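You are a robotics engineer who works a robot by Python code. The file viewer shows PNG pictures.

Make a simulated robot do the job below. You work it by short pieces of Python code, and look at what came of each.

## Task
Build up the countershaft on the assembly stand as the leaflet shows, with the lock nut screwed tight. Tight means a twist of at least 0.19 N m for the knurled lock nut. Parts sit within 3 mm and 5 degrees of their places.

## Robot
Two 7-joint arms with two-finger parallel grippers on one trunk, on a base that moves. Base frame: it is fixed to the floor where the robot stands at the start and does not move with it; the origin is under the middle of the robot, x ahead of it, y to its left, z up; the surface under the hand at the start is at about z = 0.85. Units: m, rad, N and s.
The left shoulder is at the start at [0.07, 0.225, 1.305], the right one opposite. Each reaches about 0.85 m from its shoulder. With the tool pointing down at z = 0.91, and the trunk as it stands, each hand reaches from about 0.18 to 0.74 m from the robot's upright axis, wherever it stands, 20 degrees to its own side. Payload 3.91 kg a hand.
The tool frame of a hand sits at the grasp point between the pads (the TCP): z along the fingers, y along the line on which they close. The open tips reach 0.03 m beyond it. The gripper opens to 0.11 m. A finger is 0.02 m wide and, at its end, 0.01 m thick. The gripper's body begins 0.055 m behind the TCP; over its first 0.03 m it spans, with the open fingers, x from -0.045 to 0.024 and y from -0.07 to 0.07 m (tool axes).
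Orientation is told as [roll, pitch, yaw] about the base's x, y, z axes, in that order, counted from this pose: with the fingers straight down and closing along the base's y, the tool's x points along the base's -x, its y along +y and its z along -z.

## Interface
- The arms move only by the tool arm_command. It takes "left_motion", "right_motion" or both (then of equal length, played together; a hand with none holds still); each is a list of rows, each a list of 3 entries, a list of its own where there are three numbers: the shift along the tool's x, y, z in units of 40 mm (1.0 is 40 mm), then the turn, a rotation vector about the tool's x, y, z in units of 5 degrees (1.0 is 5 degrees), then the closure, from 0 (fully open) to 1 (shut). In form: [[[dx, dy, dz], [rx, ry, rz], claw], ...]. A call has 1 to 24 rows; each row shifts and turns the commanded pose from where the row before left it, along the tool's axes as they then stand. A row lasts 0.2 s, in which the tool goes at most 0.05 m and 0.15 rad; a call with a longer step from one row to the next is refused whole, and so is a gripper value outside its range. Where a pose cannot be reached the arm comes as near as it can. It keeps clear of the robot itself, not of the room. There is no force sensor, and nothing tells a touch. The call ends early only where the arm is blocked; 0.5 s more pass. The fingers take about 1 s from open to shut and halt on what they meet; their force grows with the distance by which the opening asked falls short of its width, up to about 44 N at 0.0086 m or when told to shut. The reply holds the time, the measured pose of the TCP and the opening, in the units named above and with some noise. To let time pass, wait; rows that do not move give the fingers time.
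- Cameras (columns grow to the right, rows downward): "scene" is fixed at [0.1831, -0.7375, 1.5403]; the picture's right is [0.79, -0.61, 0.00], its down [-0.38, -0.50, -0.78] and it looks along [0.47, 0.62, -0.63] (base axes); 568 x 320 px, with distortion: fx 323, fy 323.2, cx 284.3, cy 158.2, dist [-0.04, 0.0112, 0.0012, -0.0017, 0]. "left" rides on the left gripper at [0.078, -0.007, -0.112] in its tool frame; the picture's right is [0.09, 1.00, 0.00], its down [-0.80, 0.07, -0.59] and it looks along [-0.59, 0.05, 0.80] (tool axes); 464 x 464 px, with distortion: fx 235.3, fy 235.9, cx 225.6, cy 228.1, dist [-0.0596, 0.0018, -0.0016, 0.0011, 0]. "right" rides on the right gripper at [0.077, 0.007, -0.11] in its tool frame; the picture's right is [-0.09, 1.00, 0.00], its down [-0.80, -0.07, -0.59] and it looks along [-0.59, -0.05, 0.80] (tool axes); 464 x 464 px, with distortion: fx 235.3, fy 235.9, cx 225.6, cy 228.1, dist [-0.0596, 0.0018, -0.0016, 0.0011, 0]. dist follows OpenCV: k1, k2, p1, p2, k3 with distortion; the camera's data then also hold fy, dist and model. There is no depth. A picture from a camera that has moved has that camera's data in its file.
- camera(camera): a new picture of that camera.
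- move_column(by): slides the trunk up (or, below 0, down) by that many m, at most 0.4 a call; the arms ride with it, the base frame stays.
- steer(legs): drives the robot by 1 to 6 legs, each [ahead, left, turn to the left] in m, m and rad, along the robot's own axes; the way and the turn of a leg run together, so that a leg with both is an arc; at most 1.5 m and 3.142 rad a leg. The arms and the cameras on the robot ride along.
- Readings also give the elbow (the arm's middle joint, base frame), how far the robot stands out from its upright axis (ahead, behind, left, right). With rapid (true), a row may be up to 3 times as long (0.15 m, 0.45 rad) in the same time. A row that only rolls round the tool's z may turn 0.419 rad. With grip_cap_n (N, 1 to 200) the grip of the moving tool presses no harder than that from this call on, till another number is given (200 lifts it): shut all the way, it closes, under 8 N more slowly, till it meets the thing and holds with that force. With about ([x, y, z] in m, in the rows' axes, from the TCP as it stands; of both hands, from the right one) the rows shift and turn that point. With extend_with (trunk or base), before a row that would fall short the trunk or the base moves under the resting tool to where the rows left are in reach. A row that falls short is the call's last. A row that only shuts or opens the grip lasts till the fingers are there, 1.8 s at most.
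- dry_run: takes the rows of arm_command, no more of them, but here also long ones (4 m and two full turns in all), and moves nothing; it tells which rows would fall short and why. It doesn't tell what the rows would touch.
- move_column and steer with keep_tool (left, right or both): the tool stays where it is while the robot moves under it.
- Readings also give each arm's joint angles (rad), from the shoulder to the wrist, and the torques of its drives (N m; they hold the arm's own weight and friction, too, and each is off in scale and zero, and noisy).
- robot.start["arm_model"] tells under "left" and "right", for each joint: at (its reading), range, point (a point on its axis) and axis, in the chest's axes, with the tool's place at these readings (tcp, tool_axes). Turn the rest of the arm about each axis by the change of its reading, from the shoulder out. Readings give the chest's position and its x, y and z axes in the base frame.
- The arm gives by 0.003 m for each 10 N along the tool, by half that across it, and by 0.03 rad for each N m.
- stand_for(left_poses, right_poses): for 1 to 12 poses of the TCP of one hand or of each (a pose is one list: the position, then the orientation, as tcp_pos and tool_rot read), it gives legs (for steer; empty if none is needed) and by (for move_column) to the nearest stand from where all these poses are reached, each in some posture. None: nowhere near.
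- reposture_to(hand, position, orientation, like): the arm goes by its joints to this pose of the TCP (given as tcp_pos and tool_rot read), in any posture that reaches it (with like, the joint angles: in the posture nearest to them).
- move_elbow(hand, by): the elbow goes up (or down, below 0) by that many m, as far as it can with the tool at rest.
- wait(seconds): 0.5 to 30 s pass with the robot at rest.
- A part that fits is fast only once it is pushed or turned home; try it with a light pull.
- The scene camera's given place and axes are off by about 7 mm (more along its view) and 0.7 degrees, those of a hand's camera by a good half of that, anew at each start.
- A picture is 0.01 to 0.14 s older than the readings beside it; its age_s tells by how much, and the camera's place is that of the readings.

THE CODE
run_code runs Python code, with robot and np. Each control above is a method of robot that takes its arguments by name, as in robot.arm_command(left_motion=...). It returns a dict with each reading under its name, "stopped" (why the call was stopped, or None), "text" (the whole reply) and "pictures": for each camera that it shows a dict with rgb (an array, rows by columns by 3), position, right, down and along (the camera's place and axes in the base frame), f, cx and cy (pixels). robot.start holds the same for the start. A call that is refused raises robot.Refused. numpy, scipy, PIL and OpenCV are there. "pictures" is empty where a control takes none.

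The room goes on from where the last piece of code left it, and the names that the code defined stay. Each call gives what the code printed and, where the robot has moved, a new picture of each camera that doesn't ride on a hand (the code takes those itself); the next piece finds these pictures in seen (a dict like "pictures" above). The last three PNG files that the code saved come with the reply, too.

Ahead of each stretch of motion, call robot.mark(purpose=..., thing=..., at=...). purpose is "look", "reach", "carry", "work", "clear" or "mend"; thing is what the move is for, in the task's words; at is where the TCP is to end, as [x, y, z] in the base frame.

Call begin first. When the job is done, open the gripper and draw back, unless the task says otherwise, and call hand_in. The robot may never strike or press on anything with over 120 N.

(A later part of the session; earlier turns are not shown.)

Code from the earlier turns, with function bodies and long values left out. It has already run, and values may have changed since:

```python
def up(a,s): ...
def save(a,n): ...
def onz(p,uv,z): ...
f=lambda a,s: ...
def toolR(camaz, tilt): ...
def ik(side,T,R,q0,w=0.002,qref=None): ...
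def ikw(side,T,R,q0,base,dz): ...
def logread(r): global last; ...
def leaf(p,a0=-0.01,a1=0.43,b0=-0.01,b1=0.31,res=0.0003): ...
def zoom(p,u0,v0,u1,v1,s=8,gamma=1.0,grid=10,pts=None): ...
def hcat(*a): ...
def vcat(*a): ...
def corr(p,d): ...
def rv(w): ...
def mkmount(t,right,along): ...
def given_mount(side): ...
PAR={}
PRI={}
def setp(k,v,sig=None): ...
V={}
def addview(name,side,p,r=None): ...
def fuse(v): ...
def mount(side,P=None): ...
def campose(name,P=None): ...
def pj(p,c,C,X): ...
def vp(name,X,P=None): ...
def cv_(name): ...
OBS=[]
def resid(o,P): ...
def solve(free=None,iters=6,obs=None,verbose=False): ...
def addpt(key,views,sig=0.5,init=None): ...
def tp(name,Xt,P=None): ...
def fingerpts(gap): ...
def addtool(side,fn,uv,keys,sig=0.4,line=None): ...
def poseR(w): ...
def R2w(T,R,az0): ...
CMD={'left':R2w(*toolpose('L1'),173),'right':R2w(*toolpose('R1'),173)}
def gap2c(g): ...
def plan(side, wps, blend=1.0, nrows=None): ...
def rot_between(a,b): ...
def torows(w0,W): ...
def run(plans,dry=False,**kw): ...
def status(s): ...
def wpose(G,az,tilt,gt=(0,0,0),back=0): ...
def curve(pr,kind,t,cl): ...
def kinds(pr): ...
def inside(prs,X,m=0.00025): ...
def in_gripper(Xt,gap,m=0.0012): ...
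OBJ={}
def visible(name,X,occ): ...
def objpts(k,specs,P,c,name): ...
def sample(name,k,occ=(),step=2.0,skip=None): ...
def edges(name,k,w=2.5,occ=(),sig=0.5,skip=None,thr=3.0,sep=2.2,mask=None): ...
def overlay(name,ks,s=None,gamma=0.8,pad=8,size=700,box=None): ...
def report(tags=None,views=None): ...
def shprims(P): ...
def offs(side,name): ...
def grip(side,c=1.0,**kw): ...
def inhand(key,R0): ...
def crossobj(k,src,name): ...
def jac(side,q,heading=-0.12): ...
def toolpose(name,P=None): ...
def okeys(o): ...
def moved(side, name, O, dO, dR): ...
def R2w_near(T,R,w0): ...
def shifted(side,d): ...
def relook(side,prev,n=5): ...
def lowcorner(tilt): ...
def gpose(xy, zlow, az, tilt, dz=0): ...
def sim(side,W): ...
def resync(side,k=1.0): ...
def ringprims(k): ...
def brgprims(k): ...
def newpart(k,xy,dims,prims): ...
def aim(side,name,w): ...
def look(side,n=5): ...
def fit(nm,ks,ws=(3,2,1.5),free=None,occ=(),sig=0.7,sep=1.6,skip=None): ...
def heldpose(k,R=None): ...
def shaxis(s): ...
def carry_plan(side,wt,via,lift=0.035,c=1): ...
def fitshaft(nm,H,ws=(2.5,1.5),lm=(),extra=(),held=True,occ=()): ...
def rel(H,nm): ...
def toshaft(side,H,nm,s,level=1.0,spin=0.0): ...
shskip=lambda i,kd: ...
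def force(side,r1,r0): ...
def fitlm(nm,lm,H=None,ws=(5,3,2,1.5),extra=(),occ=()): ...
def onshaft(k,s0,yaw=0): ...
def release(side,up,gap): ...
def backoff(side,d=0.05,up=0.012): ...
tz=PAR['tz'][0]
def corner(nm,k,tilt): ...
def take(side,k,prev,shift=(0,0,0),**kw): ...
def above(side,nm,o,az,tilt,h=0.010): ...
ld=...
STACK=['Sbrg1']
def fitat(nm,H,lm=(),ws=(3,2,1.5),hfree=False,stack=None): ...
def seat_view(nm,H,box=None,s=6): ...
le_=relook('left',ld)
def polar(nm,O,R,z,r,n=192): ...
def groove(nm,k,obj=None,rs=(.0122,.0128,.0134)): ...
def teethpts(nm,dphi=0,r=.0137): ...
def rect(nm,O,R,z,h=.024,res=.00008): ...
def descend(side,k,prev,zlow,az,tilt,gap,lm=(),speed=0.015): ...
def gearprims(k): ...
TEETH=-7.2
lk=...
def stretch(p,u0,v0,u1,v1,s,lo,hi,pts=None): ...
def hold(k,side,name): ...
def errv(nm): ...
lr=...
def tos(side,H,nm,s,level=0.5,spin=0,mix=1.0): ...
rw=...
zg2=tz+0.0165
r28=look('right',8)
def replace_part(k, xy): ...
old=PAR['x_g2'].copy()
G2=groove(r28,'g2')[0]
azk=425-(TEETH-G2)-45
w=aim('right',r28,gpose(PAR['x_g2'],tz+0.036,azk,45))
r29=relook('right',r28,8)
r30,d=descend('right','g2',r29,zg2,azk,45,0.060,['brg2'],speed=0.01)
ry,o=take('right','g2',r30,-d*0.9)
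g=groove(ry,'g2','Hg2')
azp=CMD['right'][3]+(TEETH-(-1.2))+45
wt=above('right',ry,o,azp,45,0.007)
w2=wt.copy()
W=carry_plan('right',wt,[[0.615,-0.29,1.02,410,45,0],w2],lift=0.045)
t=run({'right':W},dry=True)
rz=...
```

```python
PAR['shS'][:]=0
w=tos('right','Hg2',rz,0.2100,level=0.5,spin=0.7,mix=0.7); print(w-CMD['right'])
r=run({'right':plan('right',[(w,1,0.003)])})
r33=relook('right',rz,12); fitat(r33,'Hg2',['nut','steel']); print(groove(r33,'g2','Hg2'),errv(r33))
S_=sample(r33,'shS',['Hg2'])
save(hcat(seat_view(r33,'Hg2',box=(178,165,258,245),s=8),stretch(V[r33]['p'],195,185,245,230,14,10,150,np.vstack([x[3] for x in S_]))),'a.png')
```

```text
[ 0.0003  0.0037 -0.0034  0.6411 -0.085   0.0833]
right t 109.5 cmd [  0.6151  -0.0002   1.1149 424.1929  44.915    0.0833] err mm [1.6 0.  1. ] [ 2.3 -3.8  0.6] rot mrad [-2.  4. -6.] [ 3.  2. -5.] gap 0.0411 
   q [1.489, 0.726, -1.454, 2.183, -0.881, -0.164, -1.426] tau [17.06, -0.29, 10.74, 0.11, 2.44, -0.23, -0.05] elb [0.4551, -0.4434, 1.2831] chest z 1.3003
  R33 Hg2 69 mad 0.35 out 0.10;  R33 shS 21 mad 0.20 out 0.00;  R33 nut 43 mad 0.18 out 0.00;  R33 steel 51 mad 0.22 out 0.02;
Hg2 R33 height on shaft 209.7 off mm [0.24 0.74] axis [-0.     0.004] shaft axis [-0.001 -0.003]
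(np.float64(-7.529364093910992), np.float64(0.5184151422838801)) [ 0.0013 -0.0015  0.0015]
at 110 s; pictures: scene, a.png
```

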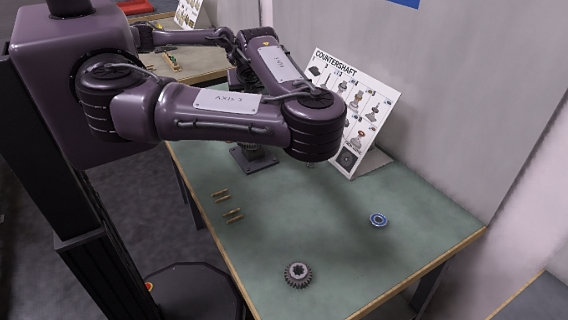

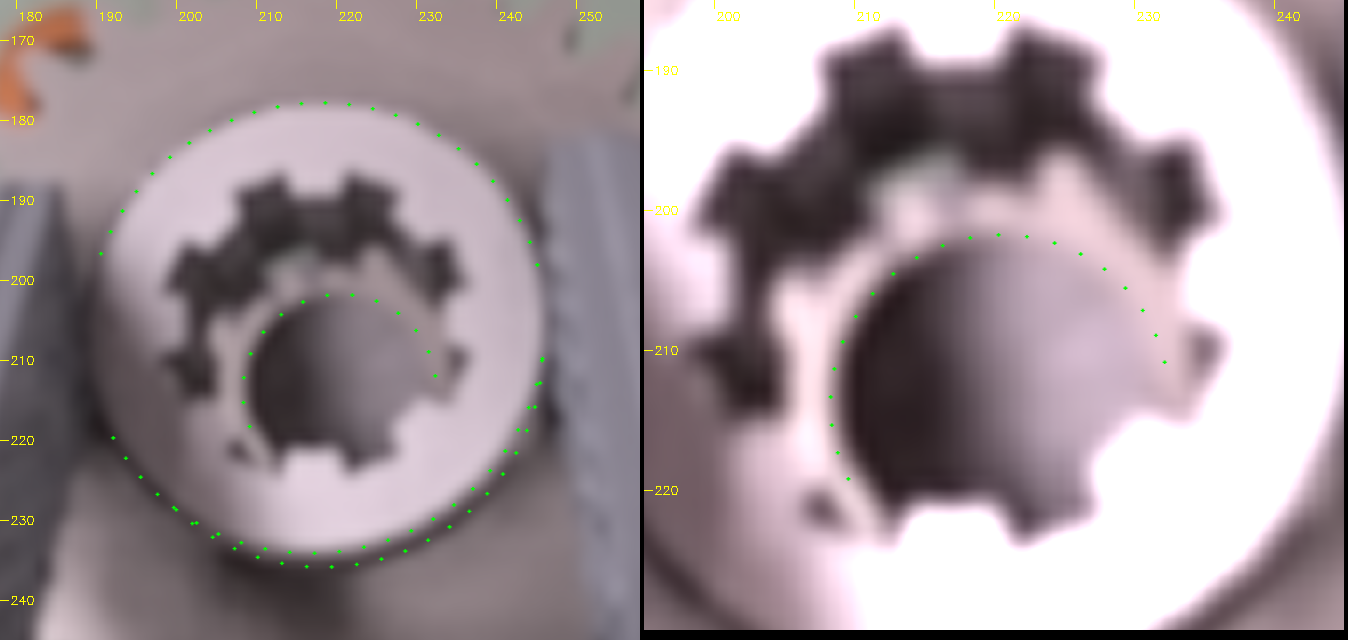

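```python
def gear_down(side,k,nm,lm,s_end,press=0.003):
    H='H'+k; r0=last
    run({side:plan(side,[(tos(side,H,nm,0.2078,level=0,mix=0.6),1,0.002),(tos(side,H,nm,0.198,level=0,mix=0.6),1,0.004)],blend=0.2)}); force(side,last,r0)
    n1=relook(side,nm,8); O,R,s,d=fitat(n1,H,lm)
    if s>0.202: return [n1]
    g=groove(n1,k,H); print(g); sp=0.7*(TEETH-g[0])
    run({side:plan(side,[(toshaft(side,H,n1,0.19,0.5,sp),1,0.008),(toshaft(side,H,n1,0.1705,0.5,sp),1,0.01)],blend=0.2)}); force(side,last,r0)
    n2=relook(side,n1,8); O,R,s,d=fitat(n2,H,lm); print(groove(n2,k,H))
    if s>0.175 or np.linalg.norm(d)>0.0016: return [n1,n2]
    r0=last
    run({side:plan(side,[(toshaft(side,H,n2,0.168,0.5),1,0.003),(toshaft(side,H,n2,0.157,0.5),1,0.004)],blend=0.2)}); force(side,last,r0)
    n3=relook(side,n2,8); O,R,s,d=fitat(n3,H,lm,ws=(4,3,2,1.5))
    if s>0.160: return [n1,n2,n3]
    wps=[(toshaft(side,H,n3,s_end-press,0.3),1,0.005)]
    if s-s_end>0.02: wps=[(toshaft(side,H,n3,s_end+0.009,0.3),1,0.012)]+wps
    run({side:plan(side,wps,blend=0.5)}); force(side,last,r0)
    n4=relook(side,n3,8); fitat(n4,H,lm,ws=(6,4,3,2,1.5)); return [n1,n2,n3,n4]
ns=gear_down('right','g2',r33,['nut','steel'],0.1095)
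save(hcat(*[seat_view(n,'Hg2',box=(165,105,265,250),s=4) for n in ns]),'a.png')
```

```text
right t 110.9 cmd [  0.6147  -0.0014   1.1027 424.1929  44.915    0.0833] err mm [0.1 0.1 0.9] [ 2.1 -4.3 -0.4] rot mrad [ 2.  2. -5.] [ 2.  1. -7.] gap 0.0411 
   q [1.461, 0.735, -1.471, 2.182, -0.857, -0.185, -1.461] tau [16.22, 0.55, 10.18, 0.69, 2.55, -0.24, -0.04] elb [0.4523, -0.4456, 1.2743] chest z 1.3003
force on hand (N) [1.7 2.1 0.4]
  R34 Hg2 69 mad 0.35 out 0.03;  R34 shS 33 mad 0.34 out 0.00;  R34 nut 46 mad 0.14 out 0.00;  R34 steel 57 mad 0.20 out 0.04;
Hg2 R34 height on shaft 197.1 off mm [-0.92 -1.3 ] axis [-0.002  0.002] shaft axis [-0.001 -0.002]
(np.float64(-7.4641003829922), np.float64(0.6278610731862285))
right t 112.2 cmd [  0.6157  -0.0002   1.0761 424.2911  45.0058   0.2062] err mm [2.3 1.3 1.5] [ 2.4 -2.   0.6] rot mrad [-5.  5. -0.] [-2.  4. -1.] gap 0.0411 
   q [1.405, 0.724, -1.511, 2.152, -0.806, -0.22, -1.534] tau [16.62, -0.72, 10.2, 1.35, 2.37, 0.06, -0.08] elb [0.4549, -0.4415, 1.2643] chest z 1.3003
force on hand (N) [ 2.8  0.5 -0.4]
  R35 Hg2 68 mad 0.31 out 0.03;  R35 shS 48 mad 0.27 out 0.02;  R35 nut 48 mad 0.13 out 0.00;  R35 steel 60 mad 0.22 out 0.02;
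Hg2 R35 height on shaft 170.9 off mm [1.11 1.41] axis [0.002 0.006] shaft axis [-0.002 -0.001]
(np.float64(-6.674712136209024), np.float64(0.48585194689822936))
at 112 s; pictures: scene, a.png
```

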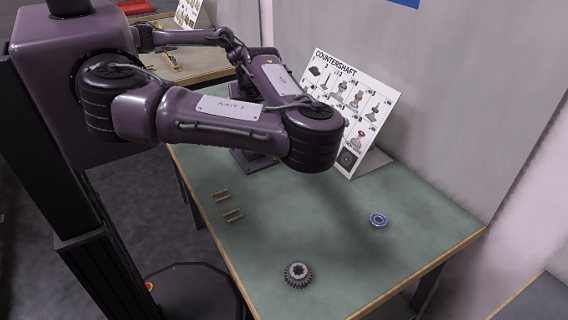

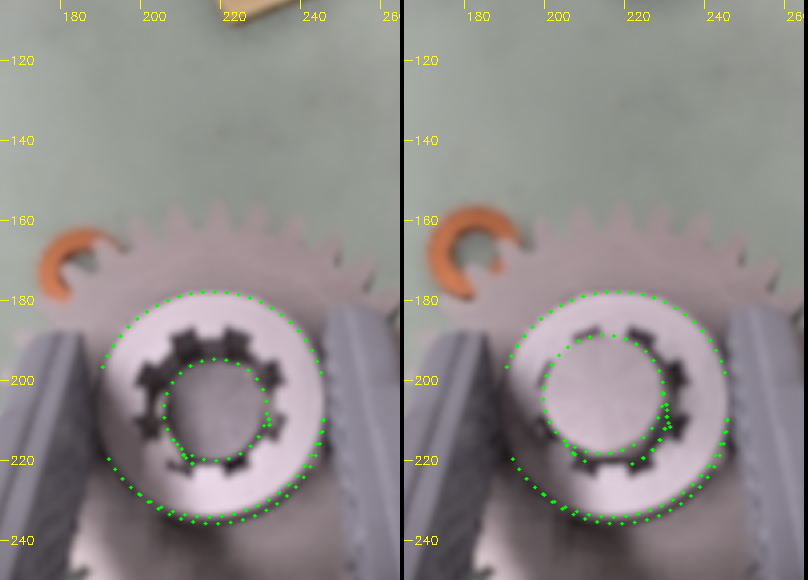

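```python
def tg(side,H,nm,s,level=0.5,spin=0,gain=0.55):
    w=toshaft(side,H,nm,s,level,spin); O,R=OBJ[H]['pose'](PAR,nm); Os,Rs=OBJ['shS']['pose'](PAR,0); d=O-Os-Rs[:,2]*((O-Os)@Rs[:,2]); w[:2]+=(1-gain)*d[:2]; return w
n2=ns[-1]; r0=last; lm=['nut','steel']
run({'right':plan('right',[(tg('right','Hg2',n2,0.168),1,0.003),(tg('right','Hg2',n2,0.157),1,0.004)],blend=0.2)}); force('right',last,r0)
n3_=relook('right',n2,8); O,R,s,d=fitat(n3_,'Hg2',lm,ws=(4,3,2,1.5)); ims=[seat_view(n3_,'Hg2',box=(165,105,265,250),s=6)]
if s<0.160:
    run({'right':plan('right',[(tg('right','Hg2',n3_,0.119,0.3),1,0.012),(tg('right','Hg2',n3_,0.1065,0.3),1,0.005)],blend=0.5)}); force('right',last,r0)
    n4_=relook('right',n3_,8); fitat(n4_,'Hg2',lm,ws=(6,4,3,2,1.5)); ims.append(seat_view(n4_,'Hg2',box=(165,105,265,250),s=6))
save(hcat(*ims),'a.png')
```

```text
right t 113.4 cmd [  0.6151  -0.0011   1.0622 424.3053  45.2257   0.1864] err mm [0.8 1.6 1.7] [ 1.6 -1.1  0.9] rot mrad [-2.  3. -2.] [-1.  1. -2.] gap 0.0411 
   q [1.374, 0.733, -1.531, 2.15, -0.771, -0.243, -1.576] tau [15.87, -0.57, 10.13, 2.67, 2.52, 0.09, -0.07] elb [0.4482, -0.4438, 1.2494] chest z 1.3003
force on hand (N) [ 3.1  1.5 -1.2]
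  R36 Hg2 69 mad 0.37 out 0.07;  R36 shS 61 mad 0.32 out 0.03;  R36 nut 51 mad 0.15 out 0.00;  R36 steel 59 mad 0.19 out 0.02;
Hg2 R36 height on shaft 158.5 off mm [-0.43  0.81] axis [-0.001  0.003] shaft axis [-0.001  0.003]
right t 115.0 cmd [  0.6154  -0.0017   1.0101 424.3149  45.2343   0.173 ] err mm [1.3 0.7 2.7] [ 2.4 -2.5  1.5] rot mrad [ 0.  4. -0.] [ 1.  1. -0.] gap 0.0411 
   q [1.271, 0.73, -1.616, 2.082, -0.635, -0.286, -1.733] tau [14.47, 1.89, 8.25, 1.59, 1.66, -0.16, -0.19] elb [0.4449, -0.4435, 1.2314] chest z 1.3035
force on hand (N) [4.1 6.6 1.2]
  R37 Hg2 40 mad 0.54 out 0.12;  R37 shS 121 mad 0.20 out 0.06;  R37 nut 55 mad 0.13 out 0.04;  R37 steel 67 mad 0.23 out 0.00;
Hg2 R37 height on shaft 108.5 off mm [-0.22 -0.47] axis [-0.001  0.001] shaft axis [-0.002  0.001]
at 115 s; pictures: scene, a.png
```

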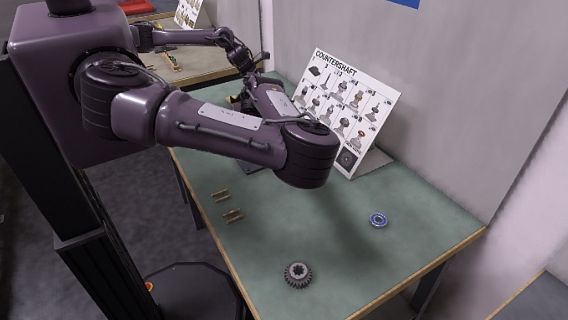

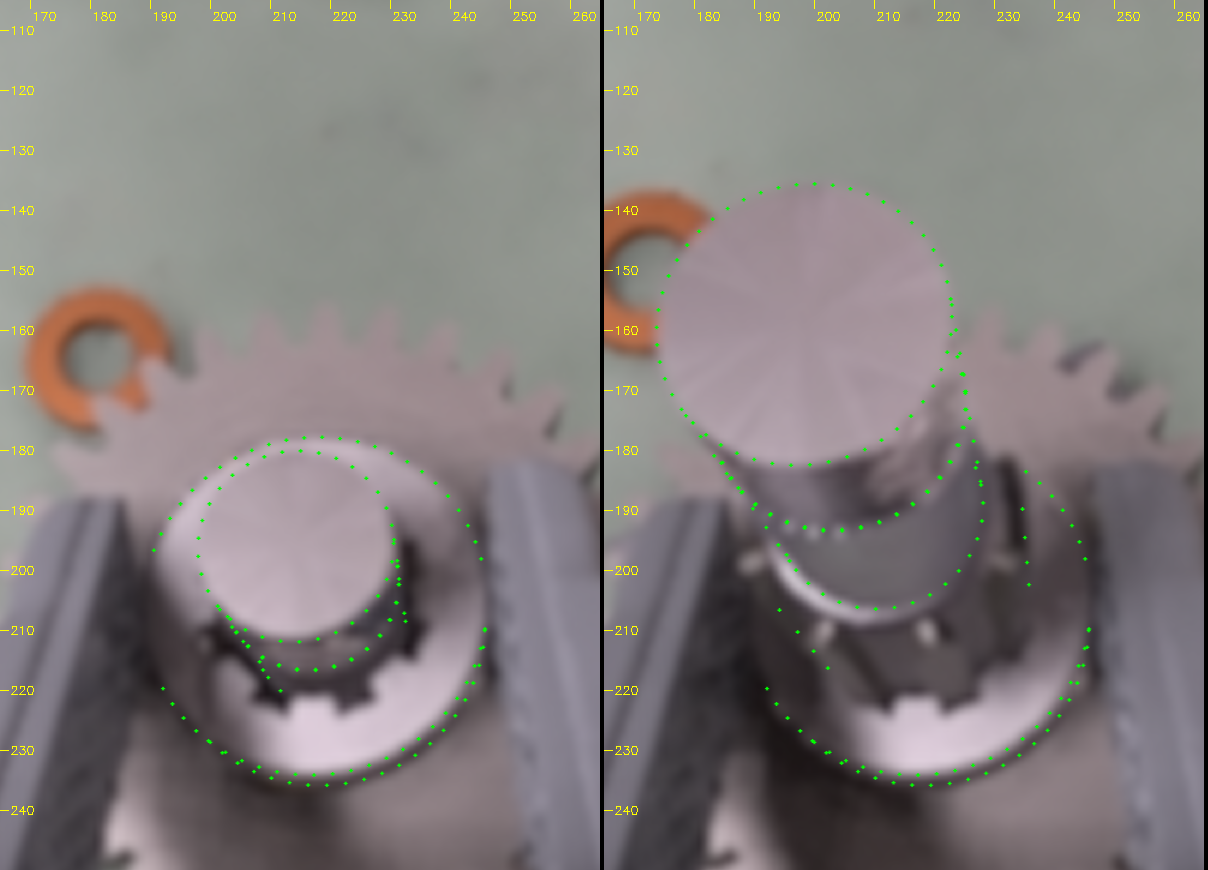

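```python
robot.mark(purpose='work',thing='middle gear',at=list(CMD['right'][:3]-[0,0,0.001]))
r0=last
run({'right':plan('right',[(shifted('right',[0,0,-0.004]),1,0.004)])}); F=force('right',last,r0)
r38=relook('right',n4_,8); O,R,s,d=fitat(r38,'Hg2',lm,ws=(4,3,2,1.5))
assert F[2]>4
onshaft('g2',s); STACK.append('Sg2')
robot.mark(purpose='clear',thing='middle gear',at=list(backoff('right')[:3]))
release('right',0.0045,0.06)
G3=13.8; az3=425-(TEETH-G3)-45; print(az3)
zg3=tz+0.017
wpre=gpose(PAR['x_g3'],zg3,az3,30,0.045)
wm=np.array([0.55,-0.27,0.99,415,38,0])
WR=plan('right',[(backoff('right',0.055,0.015),None,0.025),(wm,None,0.04),(wpre,gap2c(0.064),0.04)],blend=[1,3])
lr2=relook('left',lr); fit(lr2,['steel'],ws=(4,2,1.5)); print(corner(lr2,'steel',30))
wl=aim('left',lr2,gpose(PAR['x_steel']-0.001*np.array([np.cos(np.radians(-25)),np.sin(np.radians(-25))]),tz+.0025,-25,30)); WL=plan('left',[(wl,gap2c(0.056),0.015)],nrows=len(WR))
t=run({'left':WL,'right':WR},dry=True); print(t); print(np.round(sim('right',WR)[::3],2))
```

```text
right t 115.9 cmd [  0.6154  -0.0017   1.0061 424.3149  45.2343   0.173 ] err mm [1.1 0.6 6.5] [ 1.3 -2.9  5.2] rot mrad [ 8. -3.  2.] [ 8. -5.  0.] gap 0.0411 
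   q [1.264, 0.735, -1.618, 2.08, -0.621, -0.284, -1.745] tau [11.38, 2.61, 4.04, 0.7, -0.14, -0.44, -0.08] elb [0.4434, -0.4433, 1.2315] chest z 1.3026
force on hand (N) [1.2 0.7 8.6]
  R38 Hg2 39 mad 0.40 out 0.05;  R38 shS 123 mad 0.27 out 0.06;  R38 nut 54 mad 0.12 out 0.02;  R38 steel 65 mad 0.22 out 0.00;
Hg2 R38 height on shaft 108.1 off mm [-0.49  0.  ] axis [-0.008 -0.006] shaft axis [-0.007  0.003]
right t 116.8 cmd [  0.6154  -0.0017   1.0106 424.3149  45.2343   0.173 ] err mm [1.2 0.5 2.1] [ 1.9 -3.3  1.4] rot mrad [-0.  3. -2.] [ 1.  2. -1.] gap 0.0601 
   q [1.269, 0.733, -1.616, 2.082, -0.635, -0.284, -1.735] tau [14.31, 0.6, 7.26, 2.49, 1.19, 0.09, -0.02] elb [0.4434, -0.4433, 1.2315] chest z 1.3032
401.0
  L28 steel 63 mad 0.11 out 0.00;
corner mm [ 1.9  2.1 60.3]
[0.0019 0.0021 0.0603]
every row is in reach
[[ 1.18  0.77 -1.53  2.1  -0.68 -0.29 -1.79  0.    0.43 -0.45  1.22]
 [ 1.02  1.08 -1.35  2.25 -0.74 -0.2  -1.88  0.    0.35 -0.5   1.23]
 [ 0.83  1.44 -1.22  2.29 -0.68 -0.04 -2.02  0.    0.25 -0.53  1.27]
 [ 0.61  1.75 -1.17  2.25 -0.51  0.11 -2.12  0.    0.19 -0.53  1.34]
 [ 0.37  1.97 -1.22  2.16 -0.25  0.23 -2.16  0.    0.18 -0.51  1.4 ]]
at 117 s; pictures: scene
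```

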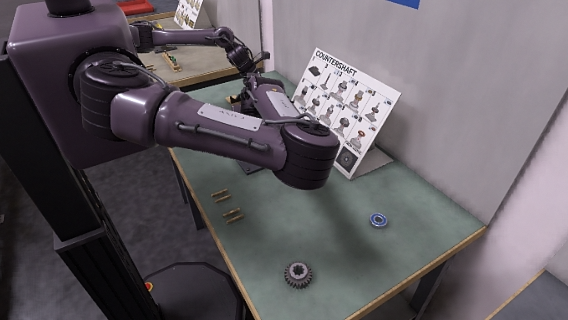

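```python
addpt('lbl',{lr2:f((602,337),2)},0.7); fit(lr2,['steel'],ws=(1.5,)); print(errv(lr2)); corner(lr2,'steel',30)
wl=aim('left',lr2,gpose(PAR['x_steel']-0.001*np.array([np.cos(np.radians(-25)),np.sin(np.radians(-25))]),tz+.004,-25,30)); WL=plan('left',[(wl,gap2c(0.056),0.015)],nrows=len(WR))
robot.mark(purpose='reach',thing='steel ring',at=list(wl[:3]))
r=run({'left':WL,'right':WR}); l29=relook('left',lr2,8); r39=look('right',8)
fit(l29,['steel'],ws=(5,3,1.5)); d=corner(l29,'steel',30); print(errv(l29)); fit(r39,['g3'],ws=(5,3,1.5)); corner(r39,'g3',30)
save(hcat(up(V[l29]['img'][:280],2),up(V[r39]['img'][:280],2)),'a.png'); save(hcat(overlay(l29,['steel'],size=500),overlay(r39,['g3'],size=500)),'b.png')
```

```text
L28 steel 63 mad 0.09 out 0.00;
[0.0019 0.0021 0.0031]
corner mm [ 1.9  2.1 60.1]
left t 121.3 cmd [  0.8254   0.2237   0.8822 -24.8816  29.9459   0.0442] err mm [ 1.9  1.9 -1.4] [ 1.6  1.6 -0.8] rot mrad [-1.  3. -4.] [-2.  7. -2.] gap 0.0565 
   q [0.737, 0.927, -0.974, 1.415, -0.808, -0.361, -1.815] tau [13.81, 4.99, 11.68, 2.34, 1.26, 0.32, 0.27] elb [0.46, 0.4254, 1.1642] chest z 1.3004
right t 121.3 cmd [  0.4525  -0.4305   0.9433 401.      30.       0.    ] err mm [-0.   1.2  4.3] [ 0.4 -2.   3.8] rot mrad [-6.  3. -3.] [-4.  2. -2.] gap 0.0632 
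   q [1.138, 1.99, -1.754, 2.155, -0.597, 0.192, -2.297] tau [1.94, 5.36, 5.82, 1.5, 0.79, 0.35, -0.08] elb [0.1148, -0.5002, 1.3387] chest z 1.3004
  L29 steel 115 mad 0.24 out 0.02;
corner mm [-1.3 -0.5  1.3]
[0.0016 0.0013 0.0004]
  R39 g3 70 mad 0.20 out 0.01;
corner mm [ 1.8  1.2 66.9]
at 121 s; pictures: scene, a.png, b.png
```

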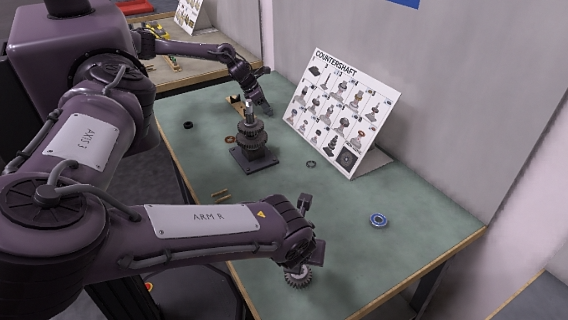

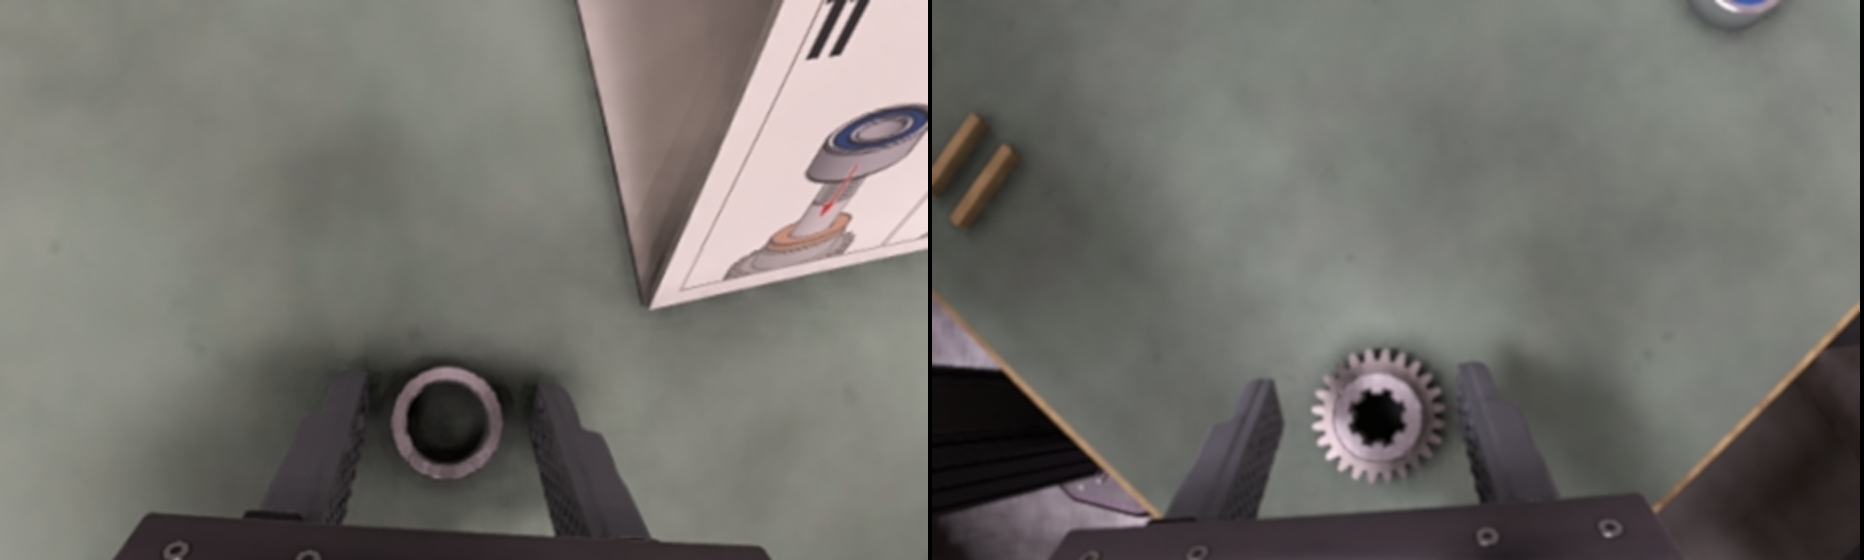

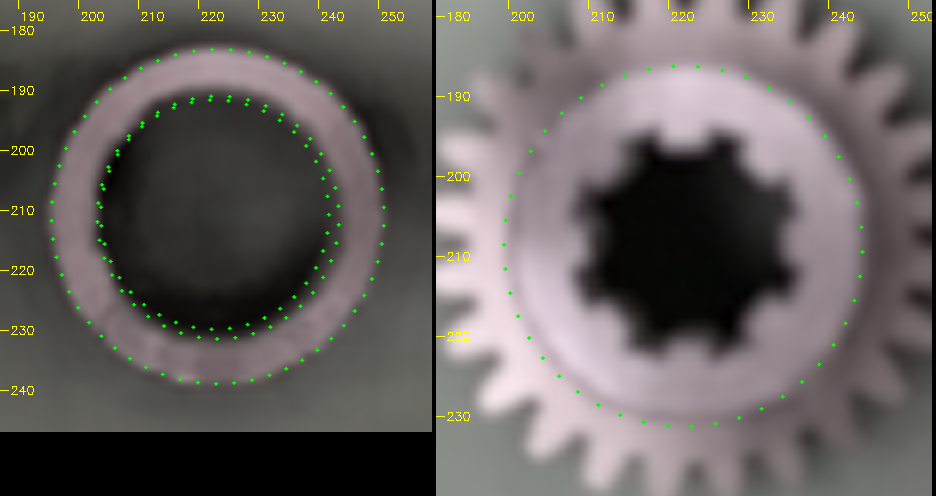

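```python
l30,o=take('left','steel',l29,(0.0002,0.0005,0.0004))
wt=above('left',l30,o,-55,30,0.008); w2=wt.copy(); w2[:3]+=[0.055,0.055,0.014]
W=carry_plan('left',wt,[[0.76,0.155,1.04,-40,30,0],w2],lift=0.06); W[:,0]-=0; t=run({'left':W},dry=True); print(len(W),t)
print(np.array([(x[:3]+poseR(x)@o) for x in W]))
if t.startswith('every') and abs(last['left_finger_gap']-0.037)<0.003:
    robot.mark(purpose='carry',thing='steel ring',at=list(wpose(shaxis(0.133),-55,30,o)[:3]))
    r=run({'left':W}); l31=look('left',8); LM=['washer']; PAR['shS'][:]=0
    fitat(l31,'Hsteel',LM); print(errv(l31))
    save(hcat(up(V[l31]['img'][:280],2),seat_view(l31,'Hsteel',box=(180,165,270,255),s=9)),'a.png')
```

```text
left t 122.7 cmd [  0.8256   0.2242   0.8826 -24.8816  29.9459   0.0442] err mm [3.6 2.  0.3] [ 2.7  1.6 -1.9] rot mrad [-5.  2. -3.] [-7.  2. -3.] gap 0.0363 
   q [0.737, 0.929, -0.972, 1.414, -0.805, -0.358, -1.817] tau [13.78, 5.08, 12.09, 2.3, 1.39, 0.31, 0.28] elb [0.4608, 0.4256, 1.1651] chest z 1.3004
  L30 Hsteel 96 mad 0.19 out 0.04;
in hand [-0.0094 -0.0001  0.0315] axis [0.0003 0.0001 1.    ]
14 every row is in reach
[[0.8333 0.2211 0.8628]
 [0.8349 0.2211 0.8872]
 [0.8298 0.2147 0.9147]
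 [0.8132 0.1977 0.9428]
 [0.7932 0.1776 0.9701]
 [0.7719 0.157  0.9962]
 [0.7494 0.1358 1.0207]
 [0.7257 0.1142 1.0436]
 [0.7016 0.0924 1.0641]
 [0.678  0.0707 1.0797]
 [0.6554 0.0492 1.0885]
 [0.6344 0.0284 1.0889]
 [0.6184 0.0123 1.0836]
 [0.6182 0.0122 1.0763]]
left t 125.9 cmd [  0.6138   0.0183   1.1083 -55.      30.       0.    ] err mm [ 1.1  1.7 -0.5] [ 0.5  2.4 -1.8] rot mrad [-3.  1.  3.] [-2.  4.  3.] gap 0.0363 
   q [1.51, 0.906, -1.349, 2.325, -1.276, -0.194, -1.023] tau [11.78, -1.51, 11.07, -1.74, 1.24, -0.08, 0.29] elb [0.5229, 0.4159, 1.2959] chest z 1.3034
  L31 Hsteel 105 mad 0.48 out 0.14;  L31 shS 31 mad 0.42 out 0.13;  L31 washer 21 mad 0.23 out 0.00;  L31 Sg2 35 mad 0.21 out 0.03;
Hsteel L31 height on shaft 214.7 off mm [-2.76  3.21] axis [-0.002 -0.001] shaft axis [-0.007 -0.006]
[0.0002 0.0019 0.0001]
at 126 s; pictures: scene, a.png
```

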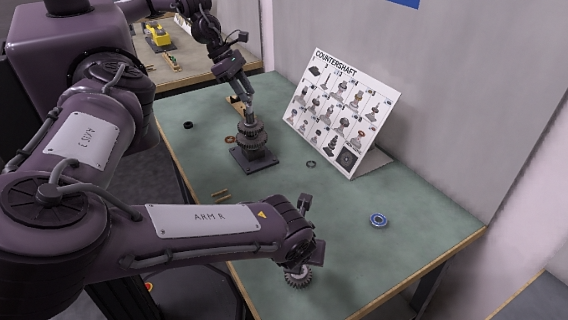

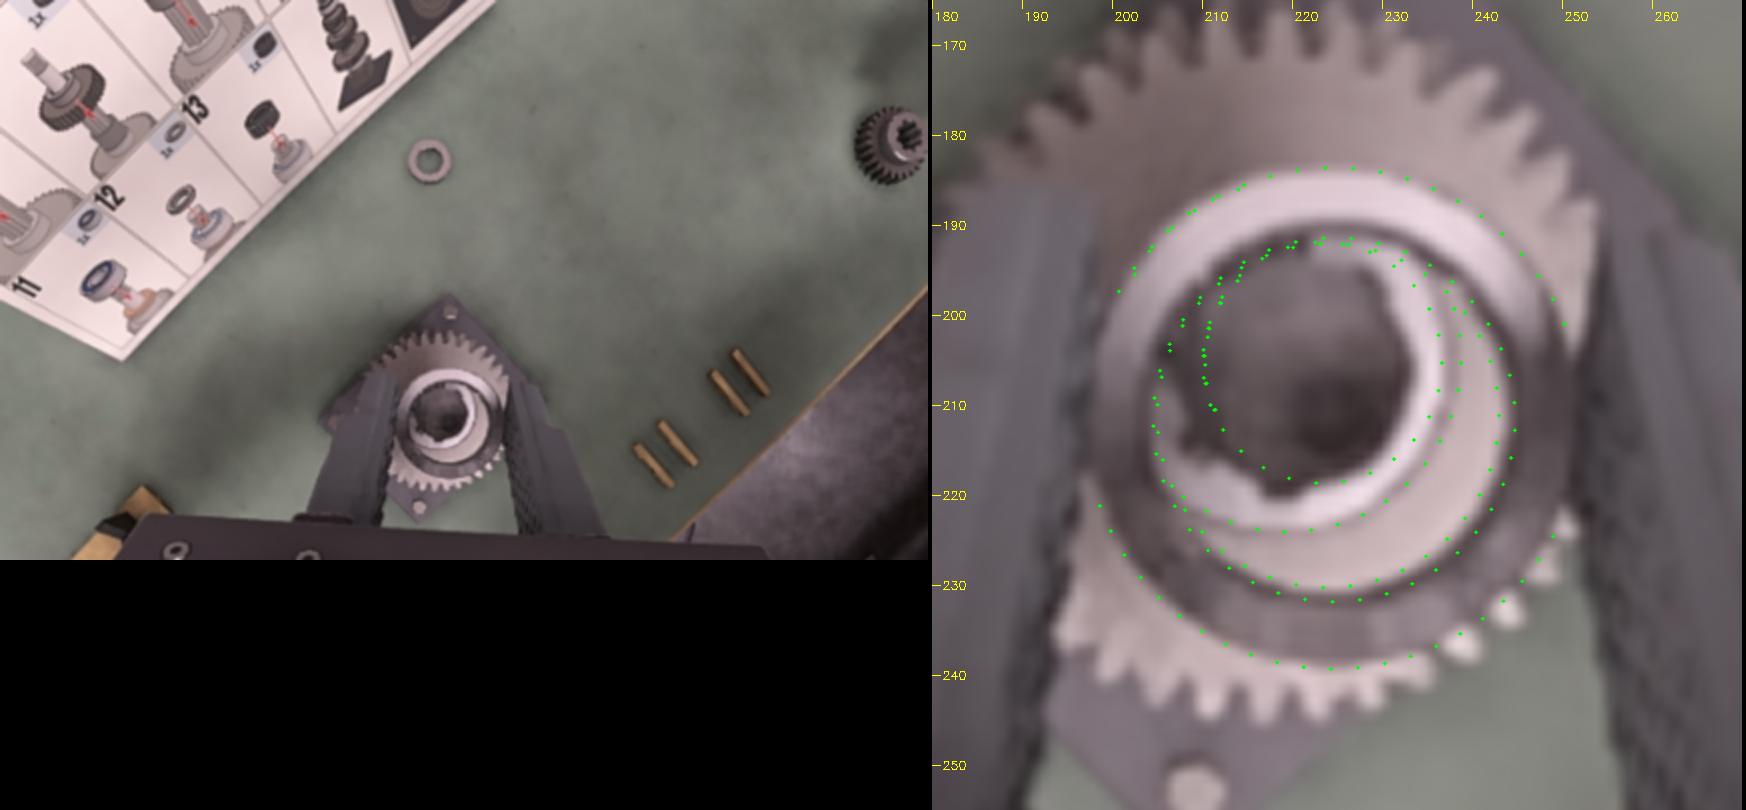

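```python
def fitat(nm,H,lm=(),ws=(3,2,1.5),hfree=False,stack=None,tilt=0.008,two=False):
    stack=STACK if stack is None else stack
    occ=([H] if H else [])+['shS','stand']+STACK; obs=lambda:[o for o in OBS if o['view']==nm or (hfree and o['tag']==H)]
    if two:
        OBS[:]=[o for o in OBS if not(o['view']==nm and o['tag']=='shS')]; PAR['shS'][:]=0
        for w_ in (4,2.5,1.5):
            for k in list(lm)+list(stack)+['stand']: edges(nm,k,w_,occ=occ,sig=0.8,sep=1.6)
            solve(free=['v_'+nm],iters=3,obs=obs())
    PRI['shS']=(PAR['shS']*np.array([.5,.5,.5,.7,.7,1]),np.array([.0004,.0004,.0005,tilt,tilt,.02]))
    for w_ in ws:
        if H: edges(nm,H,w_,occ=occ,sig=0.7,sep=1.6)
        edges(nm,'shS',w_,occ=occ,sig=0.6,sep=1.6,skip=shskip if abs(CMD[V[nm]['side']][4]-30)>8 else (lambda i,kd:not(i==5 and kd=='cot')))
        for k in list(lm)+list(stack)+['stand']: edges(nm,k,w_,occ=occ,sig=0.8,sep=1.6)
        solve(free=['v_'+nm,'shS']+(['h_'+H[1:]] if hfree else []),iters=3,obs=obs())
    report(views=[nm])
    if H: return rel(H,nm)
for k,uv in dict(pA=None,pD=(450,294),pB=(418,523),lbl=(122,360)).items():
    if uv: addpt(k,{l31:f(uv,2)},0.8)
fitat(l31,'Hsteel',LM,ws=(1.5,1.2),two=True,tilt=0.004); print(errv(l31))
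S_=sample(l31,'shS',['Hsteel'])
save(hcat(seat_view(l31,'Hsteel',box=(180,165,270,255),s=8),stretch(V[l31]['p'],198,185,243,230,15,40,150,np.vstack([x[3] for x in S_]))),'a.png')
```

```text
L31 Hsteel 95 mad 0.44 out 0.03;  L31 shS 27 mad 0.21 out 0.00;  L31 washer 21 mad 0.25 out 0.00;  L31 Sg2 35 mad 0.44 out 0.00;
Hsteel L31 height on shaft 215.7 off mm [-4.28  1.37] axis [-0.001 -0.001] shaft axis [-0.002  0.001]
[0.     0.0016 0.0008]
at 126 s; pictures: a.png
```

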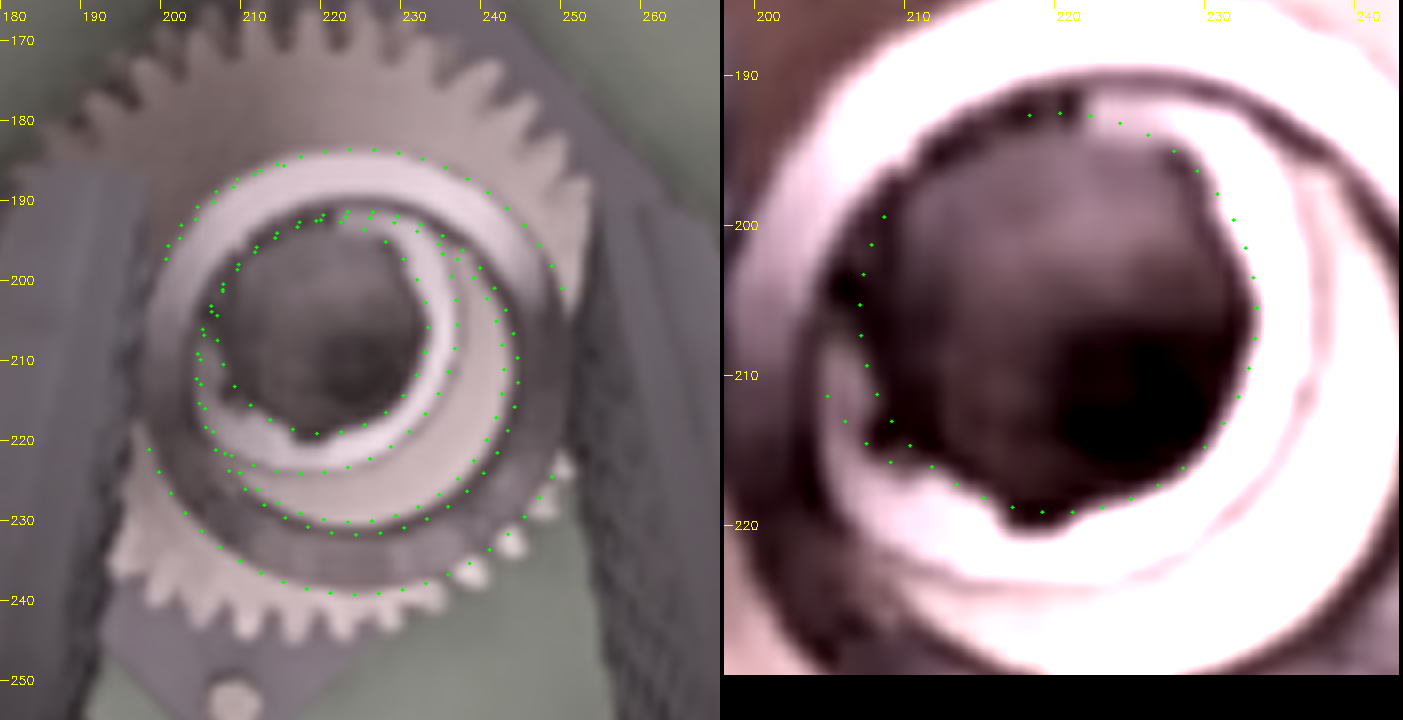

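```python
r=run({'left':plan('left',[(tos('left','Hsteel',l31,0.209,mix=0.6),1,0.006),(tos('left','Hsteel',l31,0.1720,mix=0.8),1,0.012)],blend=0.5)})
l32=relook('left',l31,8); O,R,s,d=fitat(l32,'Hsteel',LM,ws=(2,1.5),two=True,tilt=0.004); print(errv(l32))
S_=sample(l32,'shS',['Hsteel'])
save(hcat(seat_view(l32,'Hsteel',box=(180,165,270,255),s=8),stretch(V[l32]['p'],198,185,248,235,14,20,200,np.vstack([x[3] for x in S_]))),'a.png')
```

```text
left t 127.6 cmd [  0.6164   0.0169   1.0637 -54.9973  30.0789  -0.0057] err mm [ 1.2  1.3 -0.8] [ 2.3 -0.8 -0.5] rot mrad [-1.  1.  1.] [-0.  4.  4.] gap 0.0363 
   q [1.403, 0.909, -1.417, 2.288, -1.182, -0.316, -1.126] tau [11.63, -1.15, 11.01, -0.61, 1.19, -0.06, 0.34] elb [0.5184, 0.4162, 1.2702] chest z 1.3034
  L32 Hsteel 87 mad 0.43 out 0.06;  L32 shS 54 mad 0.17 out 0.06;  L32 washer 26 mad 0.29 out 0.00;
Hsteel L32 height on shaft 172.0 off mm [ 0.19 -1.04] axis [-0.001 -0.004] shaft axis [-0.002 -0.   ]
[0.0017 0.0004 0.0018]
at 128 s; pictures: scene, a.png
```

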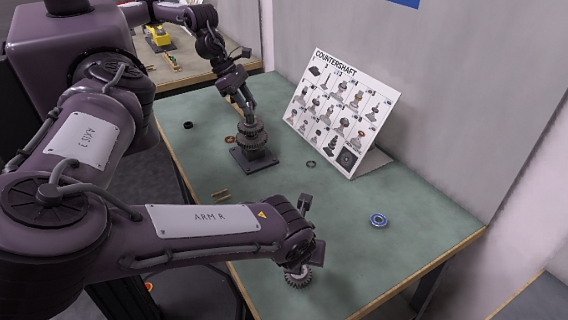

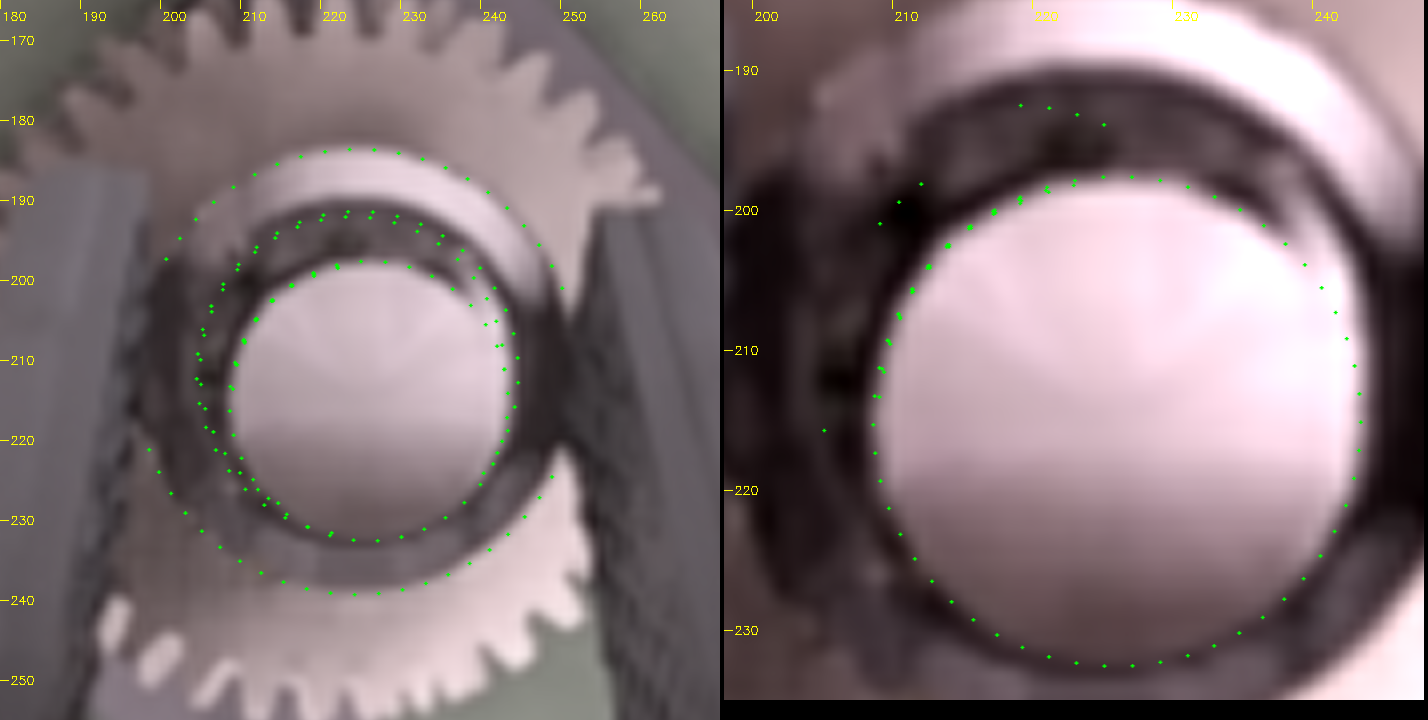

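```python
r0=last
run({'left':plan('left',[(tg('left','Hsteel',l32,0.1685,gain=0.7),1,0.003),(tg('left','Hsteel',l32,0.158,gain=0.7),1,0.004)],blend=0.2)}); force('left',last,r0)
l33=relook('left',l32,8); O,R,s,d=fitat(l33,'Hsteel',LM,ws=(3,2,1.5),tilt=0.006); ims=[seat_view(l33,'Hsteel',box=(175,160,275,265),s=7)]
if s<0.161:
    run({'left':plan('left',[(tg('left','Hsteel',l33,0.14,0.3),1,0.01),(tg('left','Hsteel',l33,0.129,0.3),1,0.005)],blend=0.5)}); force('left',last,r0)
    l34=relook('left',l33,8); O,R,s,d=fitat(l34,'Hsteel',LM,ws=(5,3,2,1.5),tilt=0.006); ims.append(seat_view(l34,'Hsteel',box=(175,160,275,265),s=7))
save(hcat(*ims),'a.png')
```

```text
left t 129.5 cmd [  0.6162   0.0177   1.0497 -54.9792  30.1801  -0.0421] err mm [2.1 2.3 1.4] [1.7 0.6 0.9] rot mrad [1. 2. 1.] [2. 3. 2.] gap 0.0363 
   q [1.37, 0.92, -1.435, 2.279, -1.147, -0.346, -1.166] tau [11.74, -0.24, 11.34, -0.3, 1.12, 0.05, 0.25] elb [0.517, 0.4167, 1.2667] chest z 1.3034
force on hand (N) [ 1.3 -2.7 -2.2]
  L33 Hsteel 75 mad 0.38 out 0.03;  L33 shS 60 mad 0.12 out 0.00;  L33 washer 26 mad 0.15 out 0.00;  L33 Sg2 14 mad 0.50 out 0.00;
Hsteel L33 height on shaft 159.2 off mm [-0.19  0.74] axis [-0.001 -0.003] shaft axis [-0.005  0.003]
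left t 130.9 cmd [  0.6165   0.0172   1.0195 -54.9764  30.3114  -0.0483] err mm [1.5 2.5 7.6] [-0.9  2.4  6. ] rot mrad [-6. -8.  3.] [-6. -5.  3.] gap 0.0363 
   q [1.319, 0.93, -1.48, 2.258, -1.061, -0.407, -1.243] tau [6.6, -0.02, 4.03, -0.67, -0.99, 0.34, 0.25] elb [0.5098, 0.4176, 1.2532] chest z 1.3017
force on hand (N) [ 3.2 -3.4 13.6]
  L34 Hsteel 52 mad 0.52 out 0.08;  L34 shS 75 mad 0.12 out 0.01;  L34 washer 29 mad 0.33 out 0.00;  L34 Sg2 39 mad 0.48 out 0.08;
Hsteel L34 height on shaft 134.8 off mm [-0.74 -0.39] axis [-0.01   0.007] shaft axis [-0.007 -0.002]
at 131 s; pictures: scene, a.png
```

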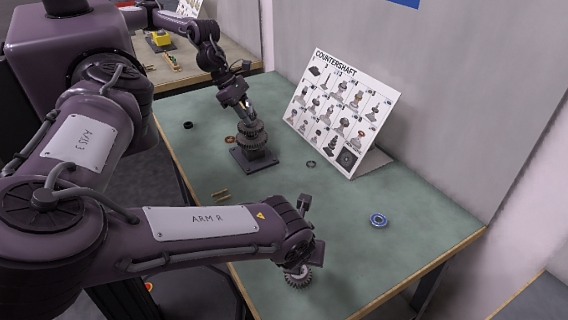

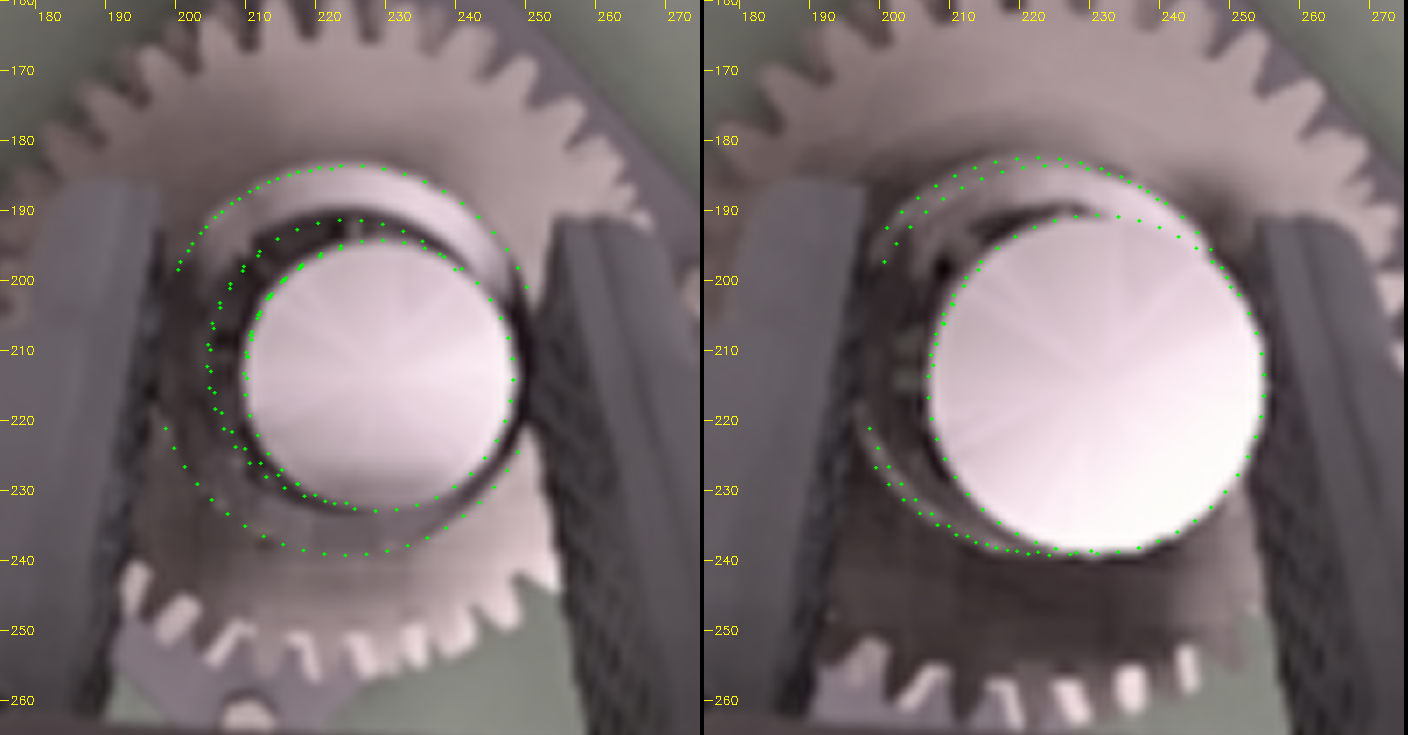

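```python
onshaft('steel',0.1345); STACK.append('Ssteel'); PAR['shS'][:]=0
robot.mark(purpose='clear',thing='steel ring',at=list(backoff('left')[:3]))
release('left',0.006,0.056)
r40=relook('right',r39,8); fit(r40,['g3'],ws=(4,2,1.5)); corner(r40,'g3',30); print(errv(r40),groove(r40,'g3'))
wr=aim('right',r40,gpose(PAR['x_g3'],tz+0.0195,az3,30))
wb_=shifted('left',[-0.02,0.105,0.012]); wb_[3]=-52; wb_[4]=28
WL=plan('left',[(backoff('left',0.05,0.01),None,0.025),(wb_,gap2c(0.06),0.03)])
WR=plan('right',[(wr,gap2c(0.06),0.012)],nrows=len(WL))
robot.mark(purpose='reach',thing='small gear',at=list(wr[:3]))
r=run({'left':WL,'right':WR}); l35=look('left',10); r41=relook('right',r40,8)
fit(r41,['g3'],ws=(5,3,1.5)); d=corner(r41,'g3',30); print(errv(r41),groove(r41,'g3'))
save(hcat(up(V[l35]['img'][:280],2),up(V[r41]['img'][:280],2)),'a.png'); save(hcat(seat_view(l35,None,box=(120,0,280,150),s=6),overlay(r41,['g3'],size=600)),'b.png')
```

```text
left t 131.8 cmd [  0.6165   0.0172   1.0255 -54.9764  30.3114  -0.0483] err mm [2.9 0.5 0.6] [ 0.8 -0.3 -0.9] rot mrad [-2. -0.  2.] [-0.  2.  3.] gap 0.0562 
   q [1.323, 0.923, -1.478, 2.258, -1.075, -0.401, -1.229] tau [11.95, -0.68, 10.99, 0.29, 1.1, 0.1, 0.32] elb [0.5138, 0.4171, 1.2549] chest z 1.3029
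  R40 g3 70 mad 0.23 out 0.03;
corner mm [ 1.8  0.5 66.8]
[0.0018 0.0006 0.0048] (np.float64(15.127948118911121), np.float64(0.4710895071958154))
left t 133.6 cmd [  0.5965   0.1222   1.0375 -52.      28.      -0.0483] err mm [ 3.3  1.2 -1.9] [ 1.7  1.1 -2.1] rot mrad [-3.  1. -1.] [-2.  3.  2.] gap 0.0595 
   q [1.3, 1.339, -1.424, 2.423, -1.054, -0.246, -1.374] tau [8.74, 0.19, 9.82, 0.09, 1.1, 0.06, 0.34] elb [0.4187, 0.4883, 1.2825] chest z 1.3029
right t 133.6 cmd [  0.4507  -0.4311   0.896  401.0315  30.2273   0.0186] err mm [0.5 1.2 3.3] [ 0.4 -2.3  1.4] rot mrad [ 7.  4. -1.] [ 5.  0. -2.] gap 0.0601 
   q [1.105, 1.869, -1.894, 2.047, -0.435, 0.173, -2.335] tau [2.87, 6.5, 5.39, 2.0, 0.75, 0.32, -0.08] elb [0.1435, -0.5151, 1.3281] chest z 1.3029
  R41 g3 83 mad 0.21 out 0.05;
corner mm [ 0.5  1.8 21.1]
[0.0023 0.0021 0.0064] (np.float64(15.080854107372964), np.float64(0.614878679266566))
at 134 s; pictures: scene, a.png, b.png
```

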